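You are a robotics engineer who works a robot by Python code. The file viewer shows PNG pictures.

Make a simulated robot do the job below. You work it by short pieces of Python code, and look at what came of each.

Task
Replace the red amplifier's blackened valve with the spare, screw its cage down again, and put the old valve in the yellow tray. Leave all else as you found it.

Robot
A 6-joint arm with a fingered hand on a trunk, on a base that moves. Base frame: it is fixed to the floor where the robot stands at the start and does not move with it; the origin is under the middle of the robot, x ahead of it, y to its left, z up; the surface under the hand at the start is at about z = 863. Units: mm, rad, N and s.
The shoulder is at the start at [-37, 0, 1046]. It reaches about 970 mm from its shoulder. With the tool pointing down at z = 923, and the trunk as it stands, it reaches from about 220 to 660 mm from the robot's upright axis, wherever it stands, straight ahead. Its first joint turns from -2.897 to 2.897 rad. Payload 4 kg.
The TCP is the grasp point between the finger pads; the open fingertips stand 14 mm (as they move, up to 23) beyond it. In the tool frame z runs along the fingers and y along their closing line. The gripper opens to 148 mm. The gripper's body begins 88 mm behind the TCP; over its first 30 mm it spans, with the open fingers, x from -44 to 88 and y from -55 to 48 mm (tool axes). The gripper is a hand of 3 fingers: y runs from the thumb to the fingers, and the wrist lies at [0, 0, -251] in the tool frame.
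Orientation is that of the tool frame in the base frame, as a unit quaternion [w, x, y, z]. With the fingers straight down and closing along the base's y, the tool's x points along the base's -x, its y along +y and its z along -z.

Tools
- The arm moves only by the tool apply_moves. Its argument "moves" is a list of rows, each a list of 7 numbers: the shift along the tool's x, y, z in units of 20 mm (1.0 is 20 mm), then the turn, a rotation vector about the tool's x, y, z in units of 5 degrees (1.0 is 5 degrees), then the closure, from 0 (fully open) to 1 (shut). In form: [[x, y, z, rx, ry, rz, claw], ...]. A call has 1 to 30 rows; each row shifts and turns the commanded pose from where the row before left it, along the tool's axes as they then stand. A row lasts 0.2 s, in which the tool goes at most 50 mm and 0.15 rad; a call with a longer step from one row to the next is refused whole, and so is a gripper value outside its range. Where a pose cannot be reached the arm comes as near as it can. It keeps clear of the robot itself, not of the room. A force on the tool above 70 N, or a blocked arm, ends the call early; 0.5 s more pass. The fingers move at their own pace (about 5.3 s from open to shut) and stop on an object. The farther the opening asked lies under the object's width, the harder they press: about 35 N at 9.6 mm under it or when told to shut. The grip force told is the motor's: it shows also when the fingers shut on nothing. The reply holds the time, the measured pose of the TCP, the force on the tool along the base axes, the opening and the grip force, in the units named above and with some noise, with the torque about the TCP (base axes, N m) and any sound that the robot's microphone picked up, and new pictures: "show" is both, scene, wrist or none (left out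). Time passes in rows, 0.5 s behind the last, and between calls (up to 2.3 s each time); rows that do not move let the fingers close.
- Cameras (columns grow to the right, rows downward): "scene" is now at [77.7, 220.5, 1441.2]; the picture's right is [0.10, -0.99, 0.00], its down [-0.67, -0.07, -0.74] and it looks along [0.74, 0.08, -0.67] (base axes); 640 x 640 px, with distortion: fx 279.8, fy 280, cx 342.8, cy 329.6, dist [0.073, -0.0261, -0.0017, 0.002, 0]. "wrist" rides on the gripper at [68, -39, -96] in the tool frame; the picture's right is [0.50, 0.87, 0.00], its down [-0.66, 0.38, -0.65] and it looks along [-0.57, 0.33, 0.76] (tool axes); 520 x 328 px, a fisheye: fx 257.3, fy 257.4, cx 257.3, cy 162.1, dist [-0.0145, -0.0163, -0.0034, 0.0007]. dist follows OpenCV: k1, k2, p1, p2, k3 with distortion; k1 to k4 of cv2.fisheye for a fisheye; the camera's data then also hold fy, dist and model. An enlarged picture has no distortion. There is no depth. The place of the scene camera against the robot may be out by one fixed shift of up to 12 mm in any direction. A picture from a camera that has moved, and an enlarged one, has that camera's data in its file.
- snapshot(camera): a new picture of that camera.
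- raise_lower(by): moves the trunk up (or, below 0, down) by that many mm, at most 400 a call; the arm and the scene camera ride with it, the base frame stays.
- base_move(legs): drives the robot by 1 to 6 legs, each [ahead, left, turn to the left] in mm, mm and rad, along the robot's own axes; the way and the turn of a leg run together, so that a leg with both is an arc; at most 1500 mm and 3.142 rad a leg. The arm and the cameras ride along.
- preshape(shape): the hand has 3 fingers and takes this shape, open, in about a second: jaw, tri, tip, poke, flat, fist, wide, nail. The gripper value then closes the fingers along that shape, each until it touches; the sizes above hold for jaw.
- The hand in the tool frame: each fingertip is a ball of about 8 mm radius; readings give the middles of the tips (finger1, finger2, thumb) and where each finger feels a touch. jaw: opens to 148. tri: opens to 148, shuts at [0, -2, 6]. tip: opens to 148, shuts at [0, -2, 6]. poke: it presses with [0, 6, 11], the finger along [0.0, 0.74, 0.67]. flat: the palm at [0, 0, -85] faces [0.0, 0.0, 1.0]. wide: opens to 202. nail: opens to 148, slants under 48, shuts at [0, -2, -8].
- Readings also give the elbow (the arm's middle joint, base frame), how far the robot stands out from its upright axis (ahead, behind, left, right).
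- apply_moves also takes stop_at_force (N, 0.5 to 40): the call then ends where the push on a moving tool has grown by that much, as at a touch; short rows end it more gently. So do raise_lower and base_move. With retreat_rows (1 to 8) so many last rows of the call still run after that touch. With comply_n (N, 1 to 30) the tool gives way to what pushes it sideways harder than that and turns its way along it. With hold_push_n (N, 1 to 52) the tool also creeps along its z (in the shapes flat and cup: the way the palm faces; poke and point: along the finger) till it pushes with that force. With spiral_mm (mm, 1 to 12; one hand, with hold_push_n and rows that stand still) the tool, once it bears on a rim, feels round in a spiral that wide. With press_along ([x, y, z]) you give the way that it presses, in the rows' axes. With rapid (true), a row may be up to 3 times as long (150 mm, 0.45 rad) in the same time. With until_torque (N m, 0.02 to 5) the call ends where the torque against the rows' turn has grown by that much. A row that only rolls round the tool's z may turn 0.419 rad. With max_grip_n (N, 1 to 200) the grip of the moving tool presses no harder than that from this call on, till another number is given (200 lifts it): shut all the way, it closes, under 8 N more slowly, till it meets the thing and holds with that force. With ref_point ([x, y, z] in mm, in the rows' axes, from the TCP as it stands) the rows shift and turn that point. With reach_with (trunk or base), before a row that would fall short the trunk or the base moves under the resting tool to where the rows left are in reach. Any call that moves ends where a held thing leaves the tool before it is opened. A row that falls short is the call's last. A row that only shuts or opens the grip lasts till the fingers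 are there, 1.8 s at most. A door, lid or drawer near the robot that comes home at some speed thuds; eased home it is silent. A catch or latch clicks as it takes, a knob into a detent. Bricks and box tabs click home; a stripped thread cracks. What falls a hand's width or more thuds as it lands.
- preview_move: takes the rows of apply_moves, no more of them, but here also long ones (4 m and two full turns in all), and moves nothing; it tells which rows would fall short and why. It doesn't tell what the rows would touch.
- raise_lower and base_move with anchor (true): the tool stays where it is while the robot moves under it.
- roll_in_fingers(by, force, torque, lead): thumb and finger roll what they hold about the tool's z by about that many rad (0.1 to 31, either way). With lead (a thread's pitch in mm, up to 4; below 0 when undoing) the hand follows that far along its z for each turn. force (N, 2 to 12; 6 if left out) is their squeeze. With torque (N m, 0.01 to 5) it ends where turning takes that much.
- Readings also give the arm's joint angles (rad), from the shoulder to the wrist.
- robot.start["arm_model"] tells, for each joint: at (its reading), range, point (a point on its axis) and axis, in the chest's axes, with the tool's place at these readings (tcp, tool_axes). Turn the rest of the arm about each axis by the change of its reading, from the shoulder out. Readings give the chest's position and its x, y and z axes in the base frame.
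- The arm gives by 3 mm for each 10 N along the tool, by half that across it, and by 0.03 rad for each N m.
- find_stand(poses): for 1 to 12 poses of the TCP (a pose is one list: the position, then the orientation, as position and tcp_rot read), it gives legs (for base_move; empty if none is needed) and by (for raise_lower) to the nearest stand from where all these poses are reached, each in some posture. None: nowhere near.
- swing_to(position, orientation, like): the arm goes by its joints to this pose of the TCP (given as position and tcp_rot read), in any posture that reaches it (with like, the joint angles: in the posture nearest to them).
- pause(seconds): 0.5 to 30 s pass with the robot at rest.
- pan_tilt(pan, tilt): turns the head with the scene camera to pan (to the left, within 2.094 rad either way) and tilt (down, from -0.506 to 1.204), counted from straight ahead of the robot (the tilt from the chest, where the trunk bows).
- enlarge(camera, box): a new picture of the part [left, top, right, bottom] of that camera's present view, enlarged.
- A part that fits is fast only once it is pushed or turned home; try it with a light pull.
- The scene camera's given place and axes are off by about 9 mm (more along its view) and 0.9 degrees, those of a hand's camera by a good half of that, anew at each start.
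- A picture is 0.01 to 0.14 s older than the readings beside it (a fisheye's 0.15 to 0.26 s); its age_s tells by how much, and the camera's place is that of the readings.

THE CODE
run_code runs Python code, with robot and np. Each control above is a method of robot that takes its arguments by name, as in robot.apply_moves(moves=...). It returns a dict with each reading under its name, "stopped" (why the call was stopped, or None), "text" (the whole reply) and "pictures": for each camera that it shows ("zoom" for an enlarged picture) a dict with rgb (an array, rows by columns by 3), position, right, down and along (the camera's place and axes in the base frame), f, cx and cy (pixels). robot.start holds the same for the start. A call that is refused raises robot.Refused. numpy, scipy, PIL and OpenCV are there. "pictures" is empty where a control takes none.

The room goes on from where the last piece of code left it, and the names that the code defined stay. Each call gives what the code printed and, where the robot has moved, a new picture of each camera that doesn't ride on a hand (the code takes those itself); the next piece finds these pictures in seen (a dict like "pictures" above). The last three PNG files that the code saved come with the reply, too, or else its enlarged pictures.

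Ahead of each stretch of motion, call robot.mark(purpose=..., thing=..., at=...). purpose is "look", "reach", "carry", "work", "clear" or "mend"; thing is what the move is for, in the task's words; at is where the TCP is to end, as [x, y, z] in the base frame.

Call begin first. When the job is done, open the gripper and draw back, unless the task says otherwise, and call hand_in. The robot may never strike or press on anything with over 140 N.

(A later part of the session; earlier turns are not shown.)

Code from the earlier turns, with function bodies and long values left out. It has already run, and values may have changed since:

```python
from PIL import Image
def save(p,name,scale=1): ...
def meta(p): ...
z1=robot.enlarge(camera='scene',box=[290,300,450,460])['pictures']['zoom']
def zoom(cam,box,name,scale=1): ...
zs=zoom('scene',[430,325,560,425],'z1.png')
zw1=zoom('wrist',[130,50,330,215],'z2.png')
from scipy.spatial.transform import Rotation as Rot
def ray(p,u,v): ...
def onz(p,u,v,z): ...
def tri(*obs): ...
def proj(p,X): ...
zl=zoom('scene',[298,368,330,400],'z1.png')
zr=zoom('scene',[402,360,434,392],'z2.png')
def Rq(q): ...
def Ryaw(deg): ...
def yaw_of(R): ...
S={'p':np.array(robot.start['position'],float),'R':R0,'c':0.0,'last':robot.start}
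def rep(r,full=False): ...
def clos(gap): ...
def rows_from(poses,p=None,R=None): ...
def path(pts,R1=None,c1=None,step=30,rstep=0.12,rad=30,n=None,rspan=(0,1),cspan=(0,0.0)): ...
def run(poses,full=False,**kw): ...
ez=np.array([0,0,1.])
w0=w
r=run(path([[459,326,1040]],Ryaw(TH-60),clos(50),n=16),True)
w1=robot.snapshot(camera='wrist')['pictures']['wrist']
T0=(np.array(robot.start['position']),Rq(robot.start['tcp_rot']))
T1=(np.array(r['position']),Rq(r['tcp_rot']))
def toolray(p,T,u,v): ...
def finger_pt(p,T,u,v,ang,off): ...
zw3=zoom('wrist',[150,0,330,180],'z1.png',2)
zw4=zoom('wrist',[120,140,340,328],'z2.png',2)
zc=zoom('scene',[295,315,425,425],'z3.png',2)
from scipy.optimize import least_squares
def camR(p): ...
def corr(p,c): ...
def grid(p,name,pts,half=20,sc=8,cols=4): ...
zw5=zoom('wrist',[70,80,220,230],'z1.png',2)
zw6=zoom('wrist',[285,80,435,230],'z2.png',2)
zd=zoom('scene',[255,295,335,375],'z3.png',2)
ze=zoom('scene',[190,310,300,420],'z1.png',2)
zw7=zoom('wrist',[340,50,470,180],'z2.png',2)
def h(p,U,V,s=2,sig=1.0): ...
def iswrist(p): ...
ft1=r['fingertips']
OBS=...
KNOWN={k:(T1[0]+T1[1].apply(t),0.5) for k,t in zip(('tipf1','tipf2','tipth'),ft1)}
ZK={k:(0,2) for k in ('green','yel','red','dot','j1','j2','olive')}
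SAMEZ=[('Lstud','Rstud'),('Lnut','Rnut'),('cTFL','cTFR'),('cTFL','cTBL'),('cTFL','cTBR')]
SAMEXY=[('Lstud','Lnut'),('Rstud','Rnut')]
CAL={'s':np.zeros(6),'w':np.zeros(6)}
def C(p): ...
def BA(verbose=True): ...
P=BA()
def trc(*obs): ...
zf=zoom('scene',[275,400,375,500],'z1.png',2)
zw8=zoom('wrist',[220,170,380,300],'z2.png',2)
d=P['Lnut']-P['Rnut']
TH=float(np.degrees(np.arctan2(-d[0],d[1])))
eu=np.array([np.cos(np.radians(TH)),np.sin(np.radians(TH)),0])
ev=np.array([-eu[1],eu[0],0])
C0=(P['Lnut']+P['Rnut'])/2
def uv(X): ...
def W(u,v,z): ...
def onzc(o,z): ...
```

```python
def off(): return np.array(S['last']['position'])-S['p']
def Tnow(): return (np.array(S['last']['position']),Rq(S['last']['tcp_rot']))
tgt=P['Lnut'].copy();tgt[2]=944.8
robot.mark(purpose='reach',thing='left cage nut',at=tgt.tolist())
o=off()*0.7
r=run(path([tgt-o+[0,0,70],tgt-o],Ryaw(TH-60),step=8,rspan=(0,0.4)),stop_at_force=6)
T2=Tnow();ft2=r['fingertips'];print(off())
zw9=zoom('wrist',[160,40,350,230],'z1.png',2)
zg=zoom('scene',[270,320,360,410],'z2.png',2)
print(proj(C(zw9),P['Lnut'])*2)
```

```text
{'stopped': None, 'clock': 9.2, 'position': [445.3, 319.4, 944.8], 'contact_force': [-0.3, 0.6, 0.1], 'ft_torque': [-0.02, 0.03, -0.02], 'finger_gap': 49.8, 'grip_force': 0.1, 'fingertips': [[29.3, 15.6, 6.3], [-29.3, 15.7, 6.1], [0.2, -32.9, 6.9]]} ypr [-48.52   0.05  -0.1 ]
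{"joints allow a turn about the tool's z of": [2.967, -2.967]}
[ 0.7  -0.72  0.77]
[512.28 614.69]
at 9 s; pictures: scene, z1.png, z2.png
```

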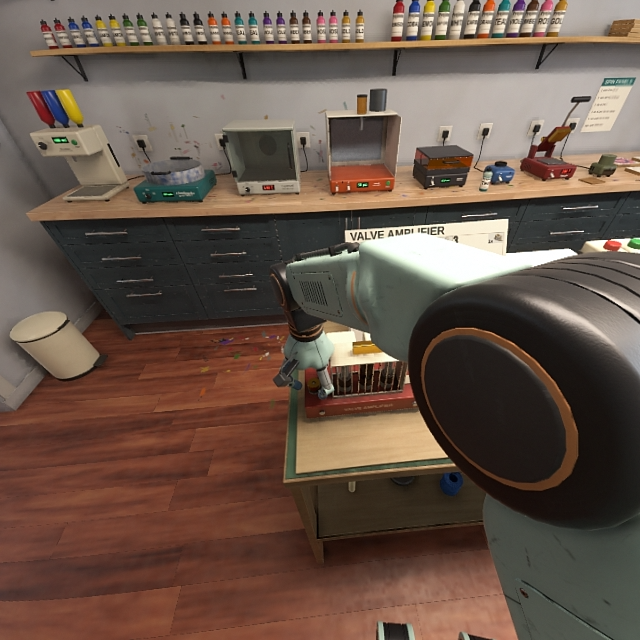

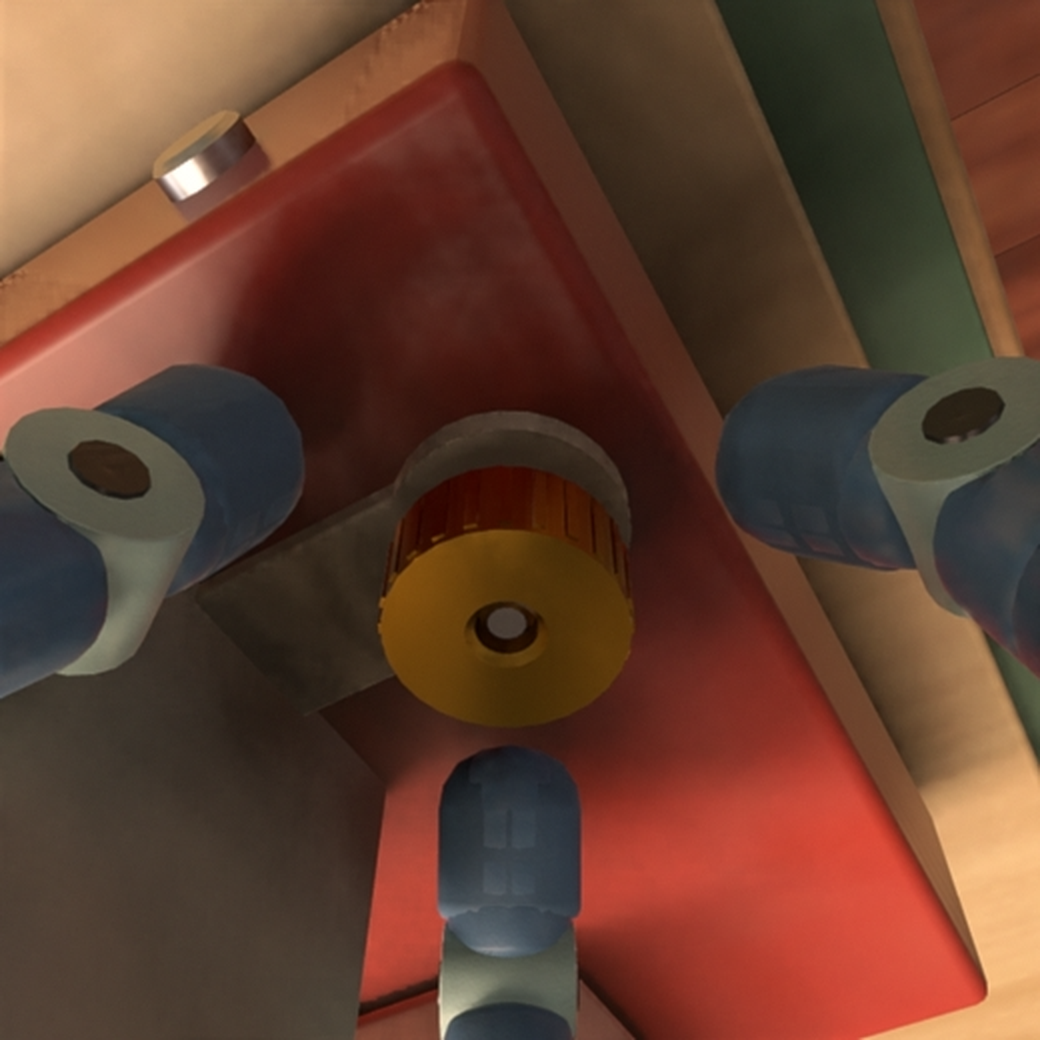

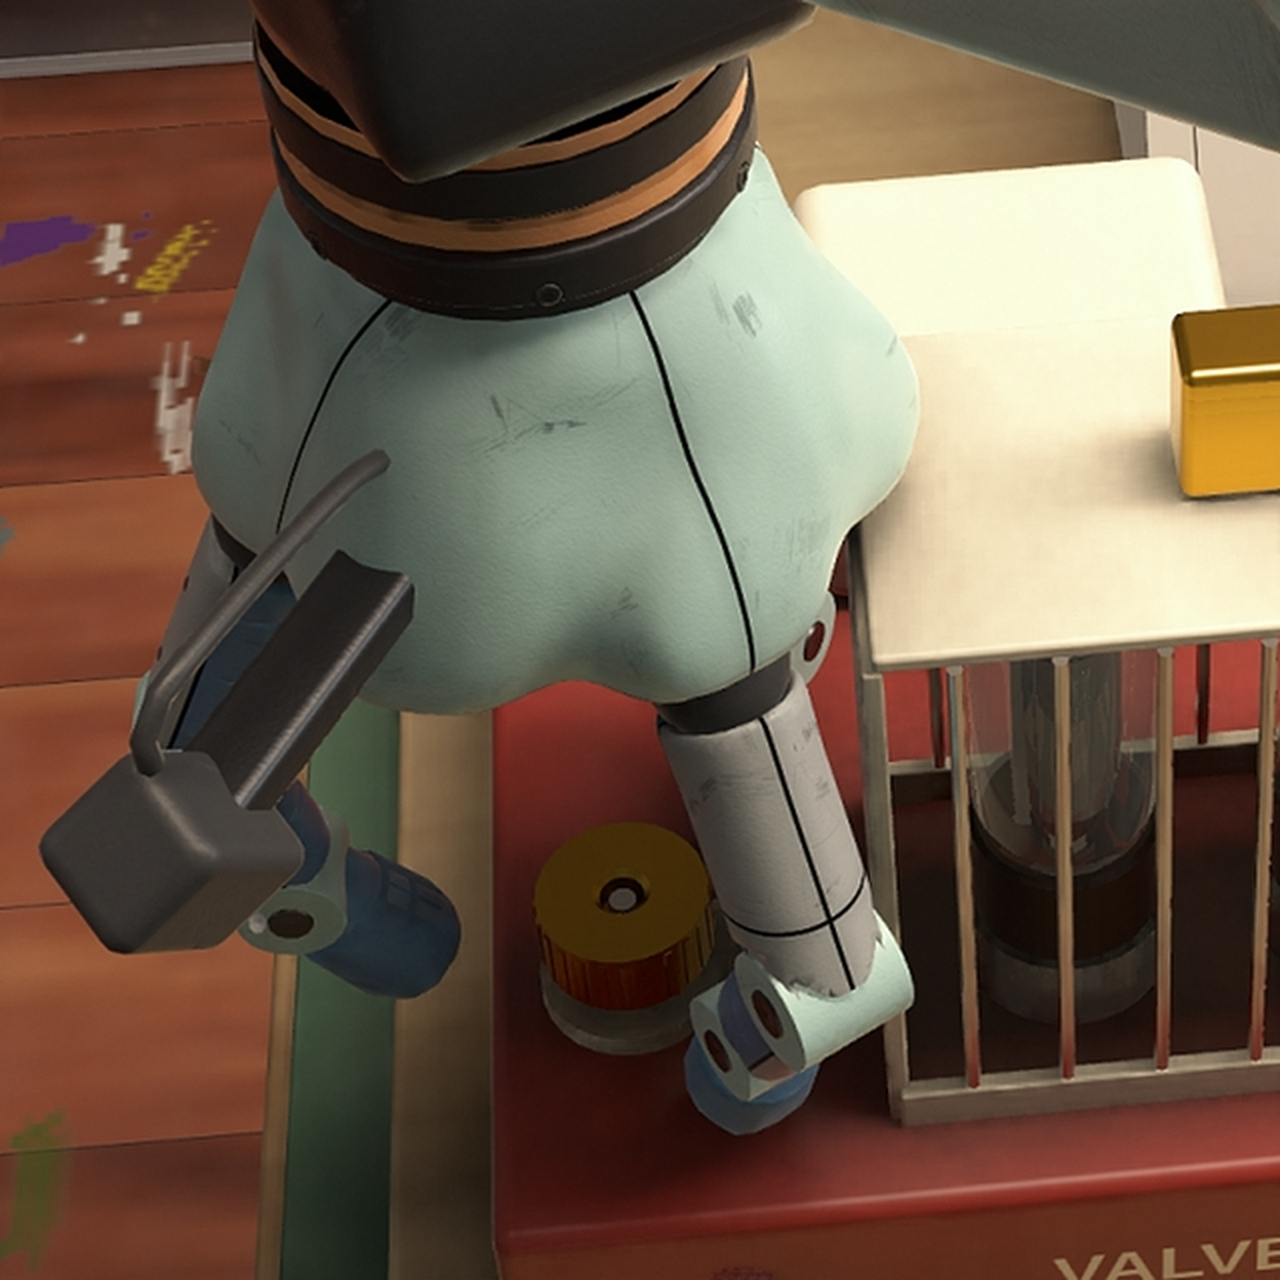

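```python
OBS['Lnut'].append(h(zw9,506,632));OBS['Lstud'].append(h(zw9,506,622))
OBS['Lnut'].append(h(zg,622,892));OBS['Lstud'].append(h(zg,623,899))
OBS['aBL'].append(h(zw9,990,996,2,1.5))
OBS['fl1']=[h(zw3,350,491,2,1.5),h(zw9,196,599,2,2)]
OBS['fl2']=[h(zw3,426,598,2,1.5),h(zw9,318,713,2,2)]
OBS['cBBL']=[h(zw3,475,668,2,1.5),h(zw9,386,786,2,2)]
OBS['tk2b']=[h(zw9,109,468),h(zg,720,1051)]
OBS['f1k2b']=[h(zw9,963,414),h(zg,290,924)]
P=BA(verbose=('Lnut','Lstud','Rnut','cTFL','cBBL','fl1','fl2','tk2','tk2b','f1k2','f1k2b','tipf1','tipf2','tipth','aBL'))
for k in ('tk2','f1k2'): print(k,T1[1].inv().apply(P[k]-T1[0]),T2[1].inv().apply(P[k+'b']-T2[0]))
print('nut in tool',T2[1].inv().apply(P['Lnut']-T2[0]))
for p,T in ((w0,T0),(w1,T1),(zw9,T2)): print(T[1].inv().apply(p['position']-T[0]))
```

```text
scene [ 5.   -0.62 18.21 -0.4  -0.24  0.7 ] [1.48 1.11 2.07 0.11 0.15 0.15] 
wrist [ 2.7   2.82 -1.31  0.31  0.26 -0.28] [0.69 0.51 1.35 0.09 0.14 0.16] cost 47.54006102240412
Lstud [445.23 319.41 944.69] [0.75 0.48 1.02] [[0.4, -0.1], [-0.1, 0.4], [-1.7, 0.2], [0.8, -0.8], [-0.0, -0.6]]
Lnut [445.22 319.4  946.4 ] [0.75 0.48 1.02] [[-0.5, 0.8], [0.2, 1.5], [-2.0, 0.5], [0.6, -0.7], [0.1, -0.6]]
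Rnut [490.3  100.09 946.46] [0.82 0.6  1.07] [[0.8, 1.1], [-0.0, 0.6]]
cTFL [ 424.99  276.37 1025.66] [0.71 0.53 1.04] [[-0.6, 2.0], [1.8, 1.3], [-0.6, 1.4]]
aBL [561.3  364.63 922.67] [1.84 0.69 1.82] [[0.3, -0.1], [1.0, -0.6], [-0.6, 0.3]]
tk2 [ 424.09  304.51 1054.2 ] [0.79 0.52 1.05] [[-0.0, 0.0], [-0.0, 0.0]]
f1k2 [ 442.67  370.82 1049.67] [1.33 0.65 1.69] [[-0.2, 0.3], [-0.5, 0.3]]
tipf1 [ 451.97  358.58 1034.78] [0.46 0.46 0.47] [[-5.9, -2.6], [-5.3, -2.1]]
tipf2 [ 491.17  315.26 1035.03] [0.47 0.44 0.47] [[-0.5, -0.7]]
tipth [ 435.01  303.96 1034.11] [0.45 0.54 0.47] [[2.6, -0.0], [-3.9, -1.7]]
fl1 [439.87 284.   933.24] [1.1  1.03 2.15] [[-0.7, -0.1], [0.8, 0.1]]
fl2 [463.14 287.53 929.05] [1.33 0.98 2.21] [[0.2, 0.0], [-0.3, -0.0]]
cBBL [479.88 289.91 927.01] [1.51 0.95 2.24] [[-0.4, 0.0], [0.5, -0.0]]
tk2b [410.23 298.18 959.43] [0.79 0.55 1.07] [[0.0, -0.7], [0.4, -1.3]]
f1k2b [427.04 363.4  958.21] [2.79 1.14 4.3 ] [[0.3, -0.9], [1.3, -1.5]]
tk2 [  7.54 -41.27 -13.05] [  7.32 -40.35 -14.56]
f1k2 [44.43 16.88 -8.51] [ 45.04  15.44 -13.47]
nut in tool [ 0.05 -0.06 -1.6 ]
[ 68.3 -39.8 -96. ]
[ 68.13 -40.38 -95.44]
[ 67.27 -39.67 -96.58]
at 9 s; pictures: none, as the robot has not moved
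```

```python
robot.mark(purpose='work',thing='left cage nut',at=[445.2,319.4,946])
r=rep(robot.roll_in_fingers(by=-6.28,force=10,lead=-1.25),True)
T3=Tnow()
zw10=zoom('wrist',[160,40,350,230],'z1.png',2)
zg2=zoom('scene',[298,368,330,400],'z2.png',1)
```

```text
clock: 25.5
position: [428.3, 329.8, 944.6]
tcp_rot: [0.06, 0.027, 0.998, -0.007]
contact_force: [-0.5, 2.2, -0.4]
mean force: [-1.15, 1.92, 1.21]
ft_torque: [0.03, 0.0, 0.02]
finger_gap: 0.1
grip_force: 34.8
shape: tip
fingertips: [[4.1, 4.9, 5.8], [-4.4, 5.0, 4.8], [0.5, -3.1, 5.3]]
joint angles: [-0.691, 0.429, 0.0, 1.545, -0.248, 0.958, -0.703]
elbow: [166.0, 122.4, 1338.4]
trunk travel left (down, up): [-198.0, 119.0]
robot x, y, heading: [-1.4, 0.3, -0.0]
stands out: [473.0, 309.0, 393.0, 260.0]
chest position: [-66.4, -0.1, 1051.1]
chest axes: [[0.9837, 0.0, -0.1796], [0.0, 1.0, -0.0002], [0.1796, 0.0002, 0.9837]]
head pan, tilt: [0.103, 0.735]
fingers rolled: -0.401
strokes: 2
stopped: the grip shut on nothing
at 26 s; pictures: scene, z1.png, z2.png
```

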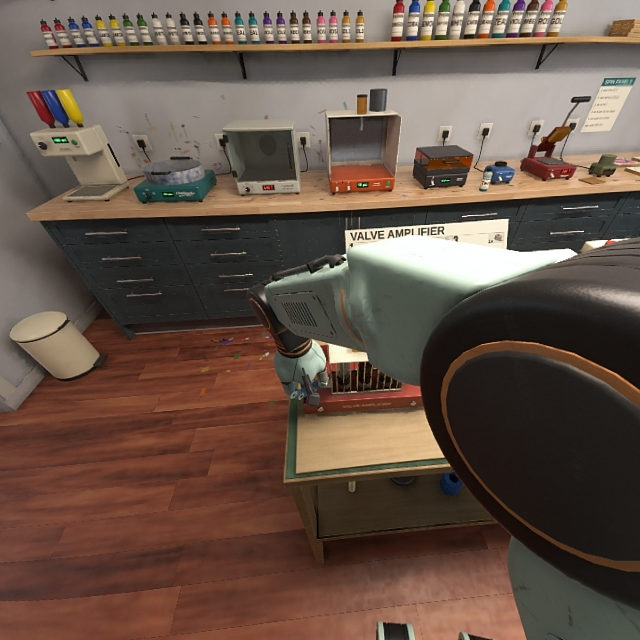

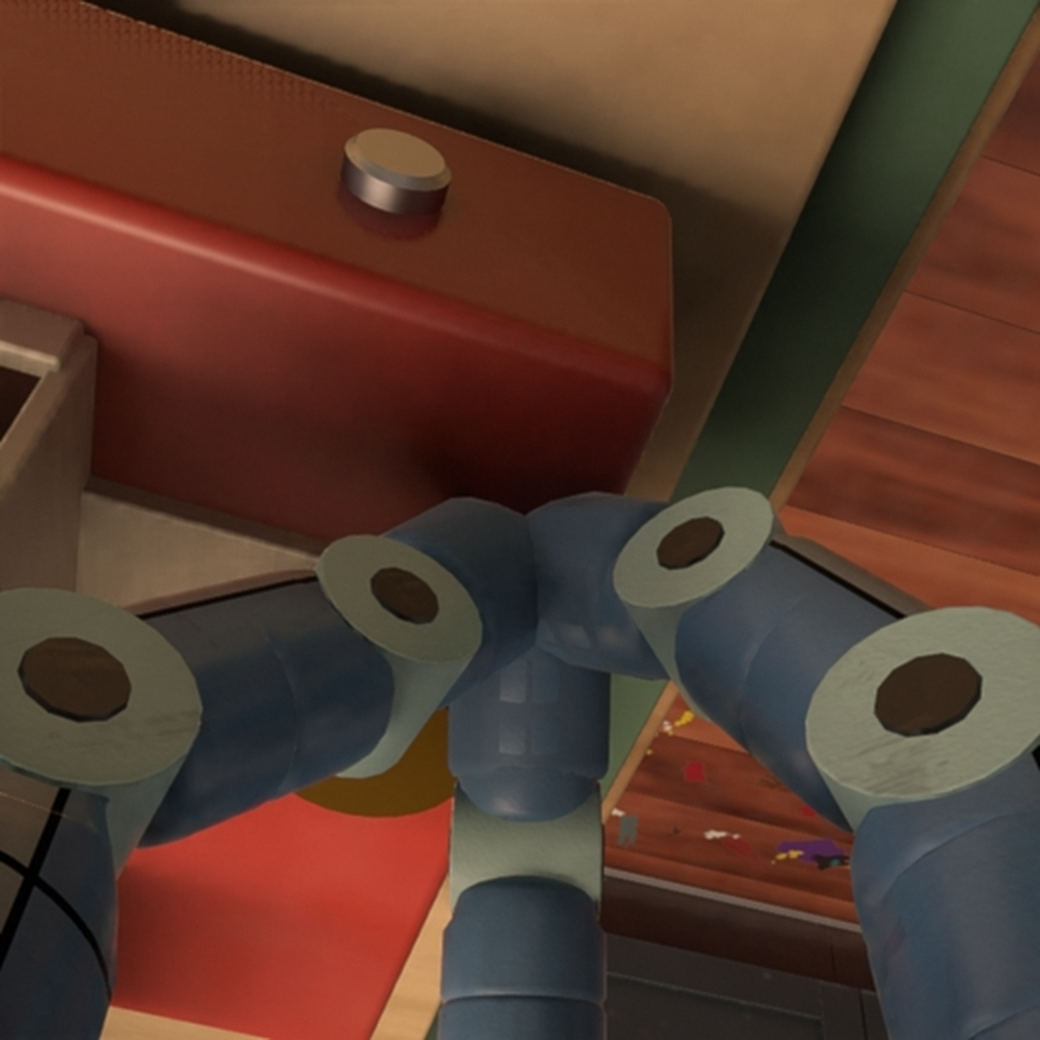

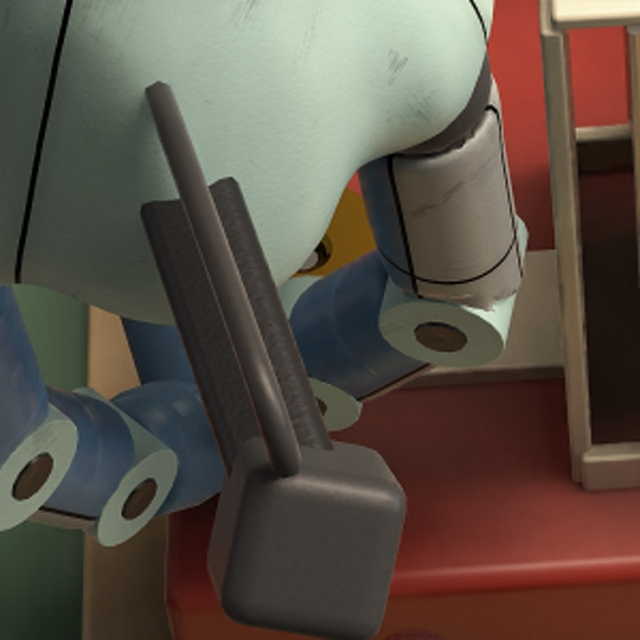

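```python
print(yaw_of(T3[1]),uv(T3[0]))
zc2=zoom('scene',[295,315,425,425],'z1.png',2)
Image.fromarray(((zc2['rgb'].astype(float)+zc['rgb'])/2).astype(np.uint8)).resize((1280,1280),Image.LANCZOS).save('z2.png')
def fp(o,T,a,offs): return finger_pt(C(o[0]),T,o[1],o[2],a,offs)
print('open  th',fp(h(w0,241,435,3),T0,-90,9),fp(h(w0,287,262,3),T0,-90,7.8),'f1',fp(h(w0,1277,439,3),T0,30,9),fp(h(w0,1231,266,3),T0,30,7.8))
print('gap50 th',fp(h(zw5,338,474),T1,-90,9),fp(h(zw5,782,348),T1,-90,7.8),'f1',fp(h(zw6,655,485),T1,30,9),fp(h(zw6,325,278),T1,30,7.8))
print('shut  th',fp(h(zw10,75,678),T3,-90,9),fp(h(zw10,405,595),T3,-90,7.8),'f1',fp(h(zw10,927,694),T3,30,9),fp(h(zw10,690,543),T3,30,7.8))
```

```text
[-3.16 -6.85 -0.99] [-14.7  125.73 944.6 ]
open  th [ 64.05 -46.84] [ 76.59 -14.79] f1 [ 65.19 -47.59] [ 76.62 -15.84]
gap50 th [ 58.13 -42.69] [ 41.26 -13.42] f1 [ 56.1  -41.69] [46.96 -8.78]
shut  th [ 36.04 -40.07] [ 13.53 -14.02] f1 [ 38.37 -42.43] [ 24.21 -13.4 ]
at 26 s; pictures: z1.png, z2.png
```

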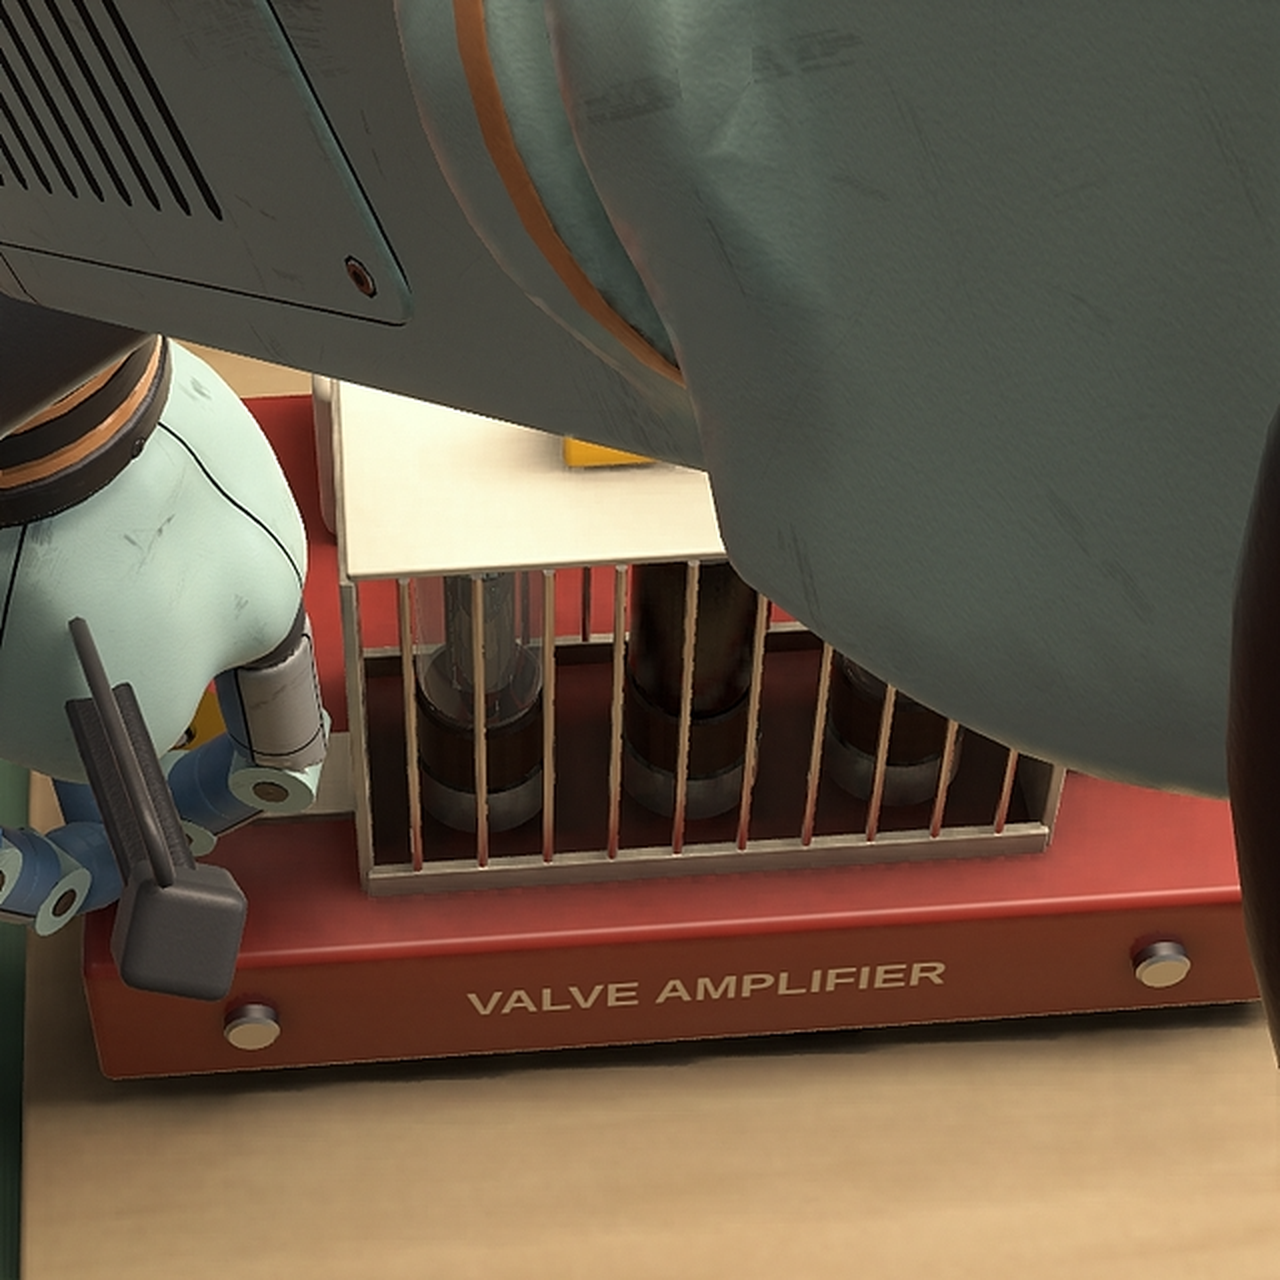

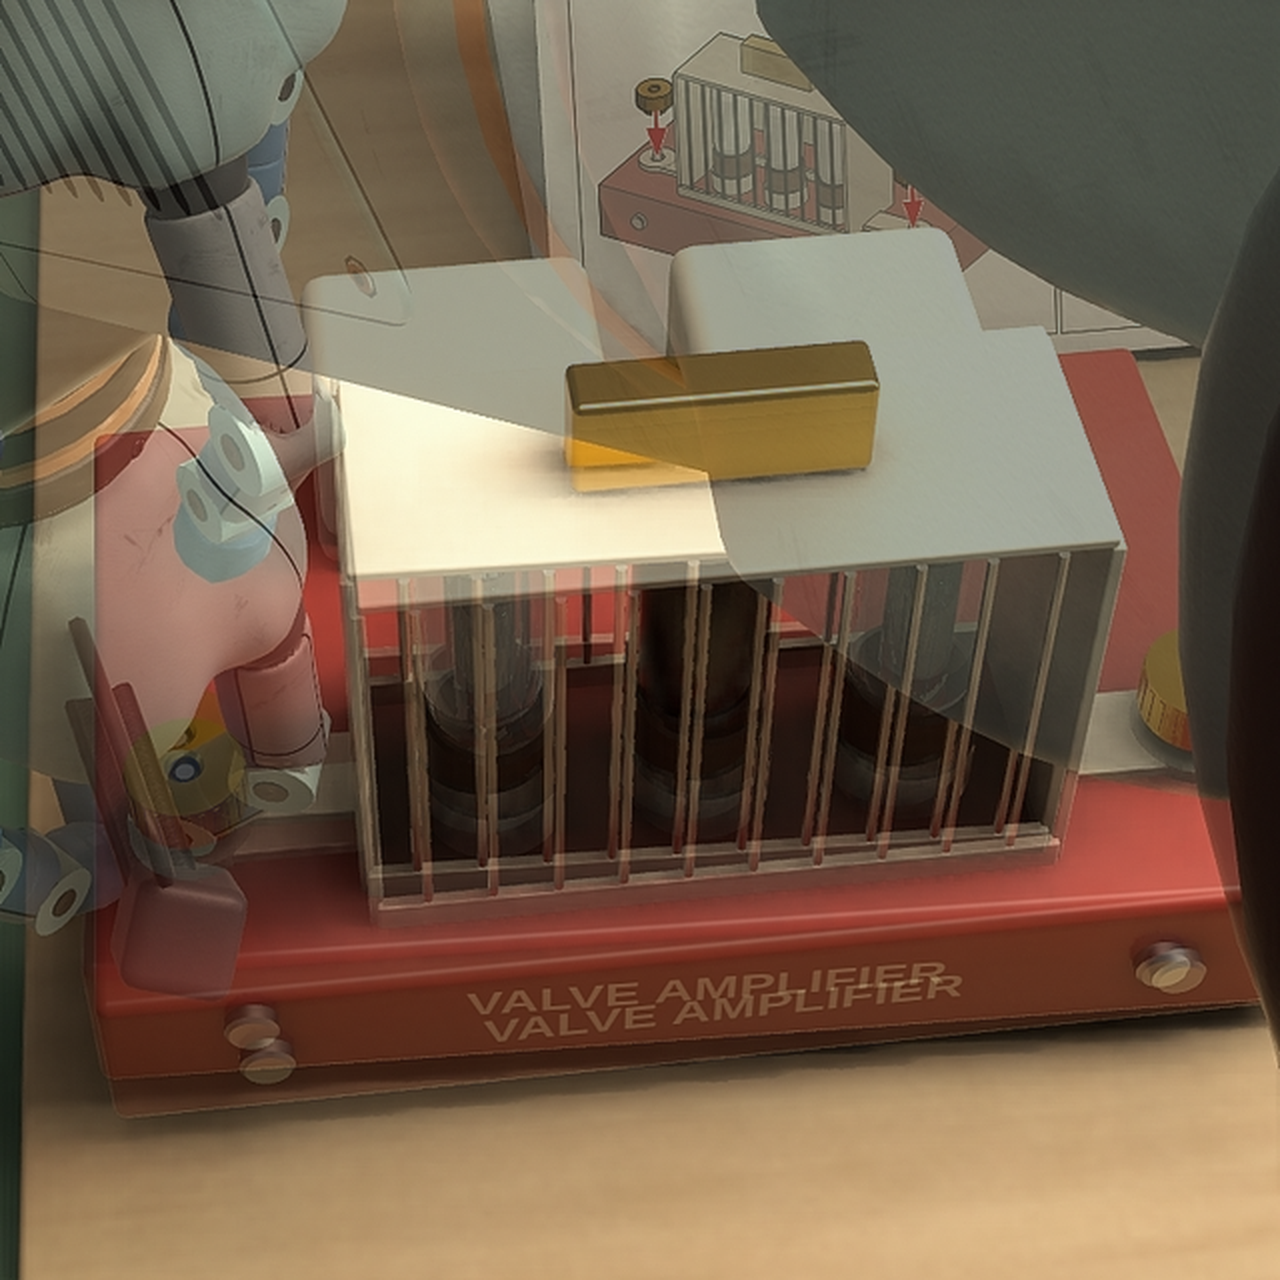

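```python
ws=[robot.snapshot(camera='wrist') for i in range(4)]
for x in ws: print(x['pictures']['wrist']['position'],np.round(x['pictures']['wrist']['along'],4).tolist(),x.get('position'),x.get('clock'),x.get('contact_force'))
print(robot.preview_move(moves=[[0,0,0,0,0,0,1]])['text'], [T3[0]+T3[1].apply(t) for t in r['fingertips']])
A=[];B=[]
for a,b,z in [((268,1067),(253,1034),902),((1181,976),(1164,969),902),((358,610),(350,575),1026),((371,926),(362,893),926),((118,1118),(103,1079),880),((1058,858),(1047,848),926)]:
    A.append(onzc(h(zc,*a),z)[:2]);B.append(onzc(h(zc2,*b),z)[:2])
def fit2(A,B):
    A=np.array(A);B=np.array(B);a=A-A.mean(0);b=B-B.mean(0)
    th=np.arctan2((a[:,0]*b[:,1]-a[:,1]*b[:,0]).sum(),(a*b).sum());R=np.array([[np.cos(th),-np.sin(th)],[np.sin(th),np.cos(th)]])
    t=B.mean(0)-R@A.mean(0);print('rot',np.degrees(th),'res',np.abs(A@R.T+t-B).max());return lambda X:np.r_[R@np.array(X)[:2]+t,X[2]]
F=fit2(A,B);LN=F(P['Lnut']);RN=F(P['Rnut']);print(LN,RN)
def setframe(LN,RN):
    global TH,eu,ev,C0
    d=LN-RN;TH=float(np.degrees(np.arctan2(-d[0],d[1])))
    eu=np.array([np.cos(np.radians(TH)),np.sin(np.radians(TH)),0]);ev=np.array([-eu[1],eu[0],0]);C0=(LN+RN)/2;C0[2]=0;print('TH',TH,'C0',C0,'span',np.linalg.norm(d[:2]))
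setframe(LN,RN)
def hand_spheres(gap):
    G=[0,50,148];out=[]
    for a,k1,k2 in [(-90,[(36,-40),(58,-42.7),(64,-47)],[(13.5,-14),(41.3,-13.4),(76.6,-15)]),(30,[(38,-42),(56,-41.7),(65,-47.5)],[(24,-13),(47,-8.8),(76.6,-16)]),(150,[(38,-42),(56,-41.7),(65,-47.5)],[(24,-13),(47,-8.8),(76.6,-16)])]:
        I=lambda k:np.array([np.interp(gap,G,[x[j] for x in k]) for j in (0,1)])
        pts=[np.array([36,-86.]),I(k1),I(k2),np.array([np.interp(gap,G,[5,33,82]),6.])];e=np.array([np.cos(np.radians(a)),np.sin(np.radians(a)),0])
        for i,rr in enumerate((10,9.5,8.3)):
            for t in np.linspace(0,1,8):
                q=pts[i]*(1-t)+pts[i+1]*t;out.append([*(e*q[0]+ez*q[1]),rr])
    for a in np.radians(np.arange(0,360,15)):
        for z in (-98,-120): out.append([42*np.cos(a),42*np.sin(a),z,10])
    out.append([74,-43,-104,20])
    return np.array(out)
BOX={'cage':([-31.5,-75,920],[31.5,75,1026]),'handle':([-7,-30,1026],[7,30,1050]),'trafo':([71,-79,920],[120,79,975])}
def clearance(p,R,gap,boxes=BOX):
    Sp=hand_spheres(gap);X=p+R.apply(Sp[:,:3])-C0;X=np.c_[X@eu,X@ev,X[:,2]]
    return {k:round(float((np.linalg.norm(np.maximum(np.maximum(np.array(lo)-X,X-np.array(hi)),0),axis=1)-Sp[:,3]).min()),1) for k,(lo,hi) in boxes.items()}
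for dy in (-20,-15,-10,-5,0,5,10,15,20): print(dy,clearance(LN,Ryaw(TH-60+dy),25),clearance(LN,Ryaw(TH-60+dy),32))
def tilt(dirv,deg): return Rot.from_rotvec(np.cross(ez,dirv)*np.radians(deg))
for t in (10,15,20,25):
    R=tilt(ev,t)*Ryaw(TH-60);tips=R.apply(np.array(r['fingertips']))
    cl=[clearance(LN+ez*8+9*(eu*np.cos(a)+ev*np.sin(a))-tips[0],R,0) for a in np.radians(np.arange(0,360,30))]
    print(t,tips[:,2]-tips[0,2],min(c['cage'] for c in cl),min(c['trafo'] for c in cl))
```

```text
[ 345.9  295.9 1034.6] [0.6688, 0.2832, -0.6874] None None None
[ 345.9  295.9 1034.6] [0.6688, 0.2832, -0.6874] None None None
[ 345.9  295.9 1034.6] [0.6688, 0.2832, -0.6874] None None None
[ 345.9  295.9 1034.6] [0.6688, 0.2832, -0.6874] None None None
every row is in reach
fingertips at the last pose, as now bent (base frame): [[426.0, 334.0, 939.0], [435.0, 334.0, 941.0], [429.0, 326.0, 941.0]] [array([425.2 , 334.81, 938.3 ]), array([433.51, 334.48, 940.31]), array([428.27, 326.64, 939.31])]
rot -1.9934288118370276 res 0.8633660509295851
[454.19 322.43 946.4 ] [491.61 101.69 946.46]
TH 9.621607049823753 C0 [472.9  212.06   0.  ] span 223.8888235320843
-20 {'cage': -9.1, 'handle': 30.1, 'trafo': 32.9} {'cage': -9.7, 'handle': 30.1, 'trafo': 31.3}
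-15 {'cage': -5.9, 'handle': 29.9, 'trafo': 30.0} {'cage': -6.1, 'handle': 29.9, 'trafo': 28.3}
-10 {'cage': -1.9, 'handle': 30.1, 'trafo': 27.5} {'cage': -1.9, 'handle': 30.1, 'trafo': 25.6}
-5 {'cage': 2.2, 'handle': 30.1, 'trafo': 25.6} {'cage': 2.2, 'handle': 30.1, 'trafo': 23.5}
0 {'cage': 6.2, 'handle': 29.9, 'trafo': 24.4} {'cage': 6.2, 'handle': 29.9, 'trafo': 22.1}
5 {'cage': 2.2, 'handle': 30.1, 'trafo': 24.0} {'cage': 2.2, 'handle': 30.1, 'trafo': 21.6}
10 {'cage': -1.9, 'handle': 30.1, 'trafo': 24.4} {'cage': -1.9, 'handle': 30.1, 'trafo': 22.1}
15 {'cage': -5.9, 'handle': 29.9, 'trafo': 25.5} {'cage': -6.1, 'handle': 29.9, 'trafo': 23.4}
20 {'cage': -9.1, 'handle': 30.1, 'trafo': 27.4} {'cage': -9.9, 'handle': 30.1, 'trafo': 25.5}
10 [0.   2.25 1.73] 1.6 34.2
15 [0.   2.86 2.33] 5.9 35.7
20 [0.   3.44 2.9 ] 8.0 37.2
25 [0.   4.   3.46] 10.1 38.7
at 26 s; pictures: scene
```

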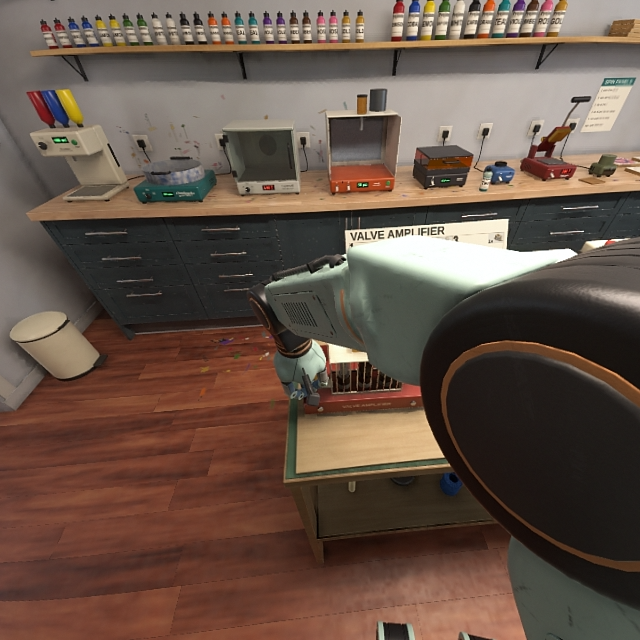

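```python
S['p']=T3[0]+[0.6,-0.4,0.7];S['R']=T3[1];S['c']=1.0
ftS=np.array(r['fingertips'])
RL=tilt(ev,20)*Ryaw(TH-60)
def crank_tcp(N,R,tip,a,ztop,rad=9.0): 
    X=np.array([N[0],N[1],ztop+8.])+rad*(eu*np.cos(a)+ev*np.sin(a));return X-R.apply(tip)
tg=crank_tcp(LN,RL,ftS[0],0,LN[2]+9)
ps=path([S['p']+[-1,2,28],tg],RL,1.0,rad=14,rstep=0.11)
B2=dict(BOX);B2['nut']=([-13,99,920],[13,125,948])
print(len(ps),[min(clearance(q,Q,0,B2).values()) for q,Q,c in ps]);pv=robot.preview_move(moves=rows_from(ps))['text'];print(pv)
if pv.startswith('every') and min(min(clearance(q,Q,0,B2).values()) for q,Q,c in ps[2:])>0:
    robot.mark(purpose='mend',thing='left cage nut',at=tg.tolist())
    r=run(ps);T4=Tnow();print(off(),np.degrees((T4[1]*RL.inv()).as_rotvec()))
    zw11=zoom('wrist',[160,40,350,230],'z1.png',2)
    zg3=zoom('scene',[290,355,340,405],'z2.png',2)
    print(proj(C(zw11),LN)*2,proj(C(zg3),LN)*2)
```

```text
11 [-6.9, -4.7, -1.3, 3.5, 8.3, 9.4, 8.8, 8.3, 7.8, 7.5, 7.3]
every row is in reach
fingertips at the last pose, as now bent (base frame): [[463.0, 324.0, 964.0], [469.0, 318.0, 967.0], [460.0, 316.0, 967.0]]
at 26 s; pictures: scene
```

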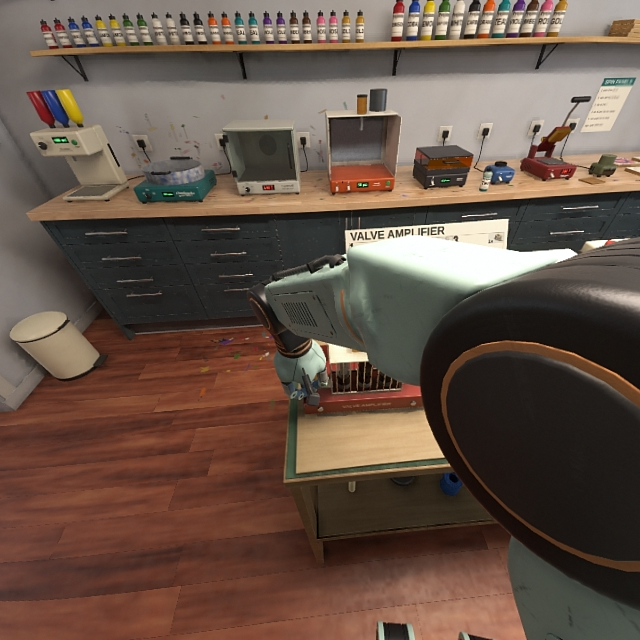

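```python
ps=path([S['p']+[-3,2,28],tg],RL,1.0,rad=14,rstep=0.12,rspan=(0.1,1))
print(len(ps),[min(clearance(q,Q,0,B2).values()) for q,Q,c in ps])
robot.mark(purpose='mend',thing='left cage nut',at=tg.tolist())
r=run(ps);T4=Tnow();print(off(),np.degrees((T4[1]*RL.inv()).as_rotvec()))
zw11=zoom('wrist',[160,40,350,230],'z1.png',2)
zg3=zoom('scene',[290,355,340,405],'z2.png',2)
print(proj(C(zw11),LN)*2,proj(C(zg3),LN)*2)
```

```text
11 [-6.4, -4.0, -0.4, 4.5, 9.1, 9.8, 8.8, 8.3, 7.8, 7.5, 7.3]
{'stopped': None, 'clock': 28.2, 'position': [461.0, 320.8, 972.3], 'contact_force': [0.0, 0.3, -0.9], 'ft_torque': [0.03, 0.0, 0.03], 'finger_gap': 2.6, 'grip_force': 24.9, 'fingertips': [[6.4, 5.4, 5.2], [-7.4, 2.4, 6.9], [-0.4, -11.5, 5.3]]} ypr [-50.91  -3.45 -19.36]
{"joints allow a turn about the tool's z of": [2.793, -3.142]}
[-0.51  0.83  1.39] [ 0.38 -0.15  0.09]
[577.98 420.8 ] [591.19 616.9 ]
at 28 s; pictures: scene, z1.png, z2.png
```

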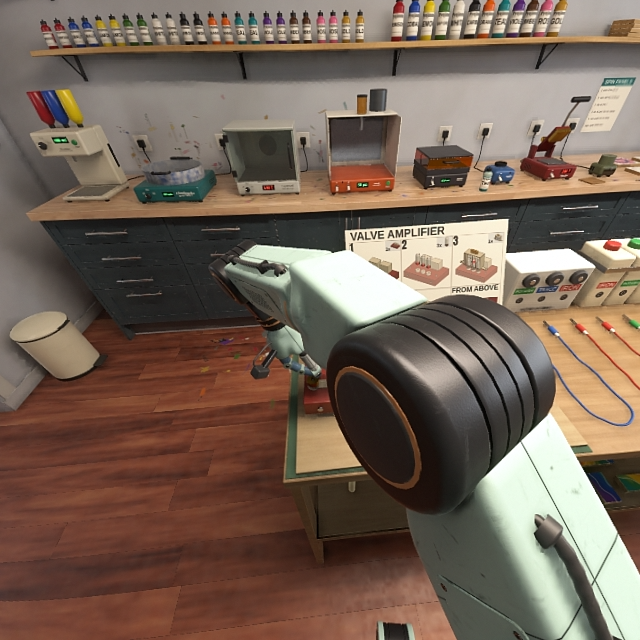

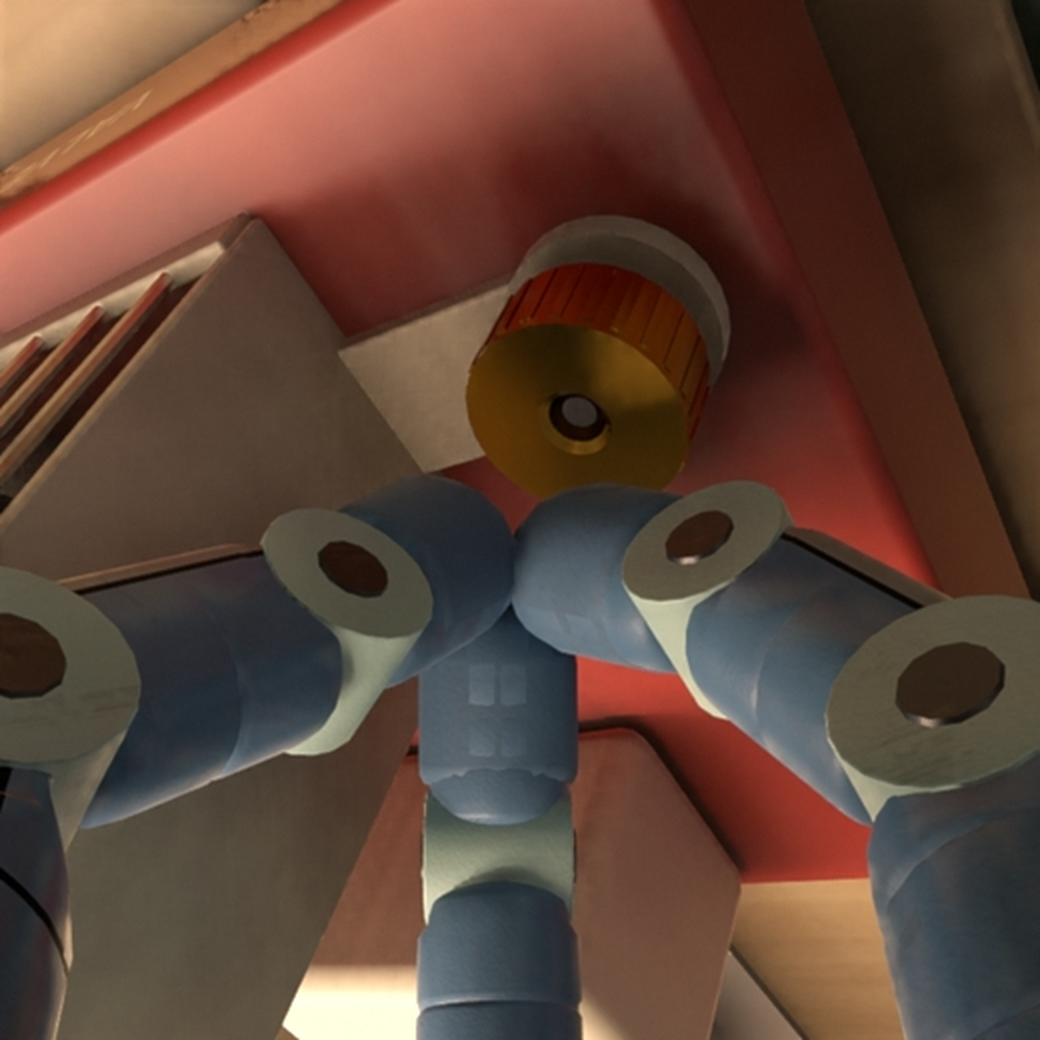

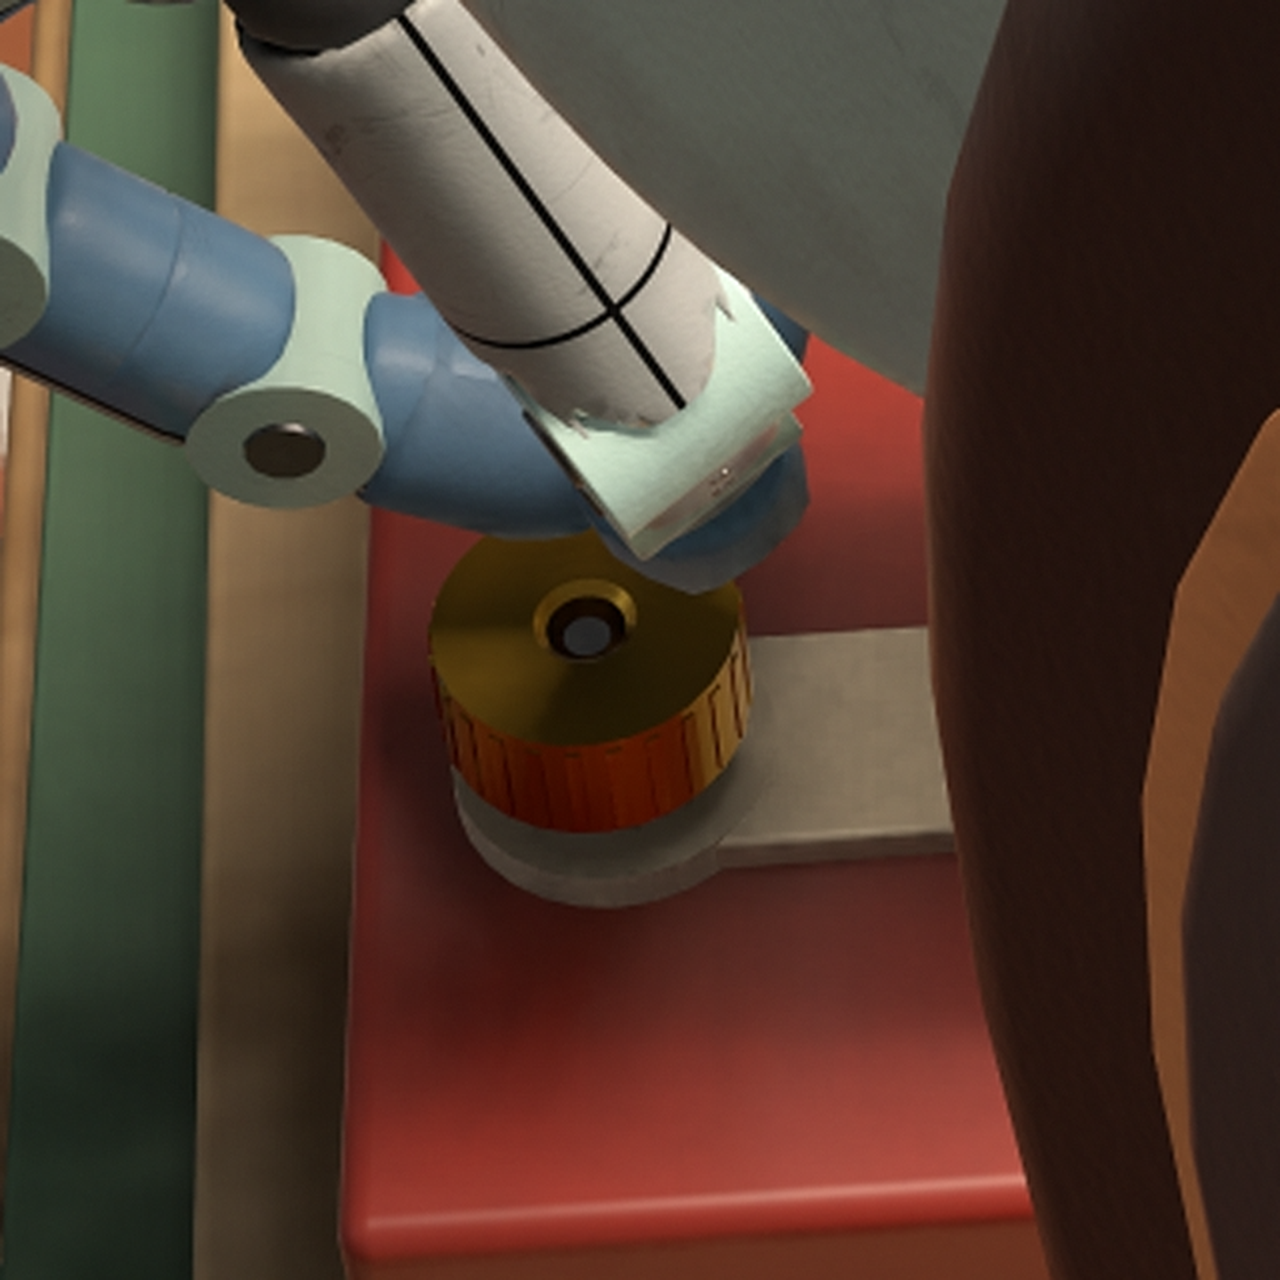

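```python
zb=zoom('scene',[395,228,460,293],'z1.png',2)
zb2=zoom('scene',[342,212,512,312],'z2.png',2)
print(trc(h(zw11,576,423),h(zg3,585,620)),trc(h(zw11,579,412),h(zg3,587,636)))
print(onzc(h(zw11,576,423),946.4),onzc(h(zg3,585,620),946.4))
print([T4[0]+T4[1].apply(t) for t in r['fingertips']])
print(robot.preview_move(moves=[[0,0,0,0,0,0,1]])['text'])
```

```text
(array([453.36, 322.75, 947.53]), [0.21, 0.21]) (array([453.12, 322.68, 945.75]), [0.25, 0.25])
[454.37 322.05 946.4 ] [453.94 322.99 946.4 ]
[array([461.47, 326.98, 964.64]), array([467.93, 314.66, 967.57]), array([452.66, 311.74, 969.32])]
every row is in reach
fingertips at the last pose, as now bent (base frame): [[461.0, 326.0, 963.0], [469.0, 314.0, 966.0], [453.0, 311.0, 968.0]]
at 28 s; pictures: scene, z1.png, z2.png
```

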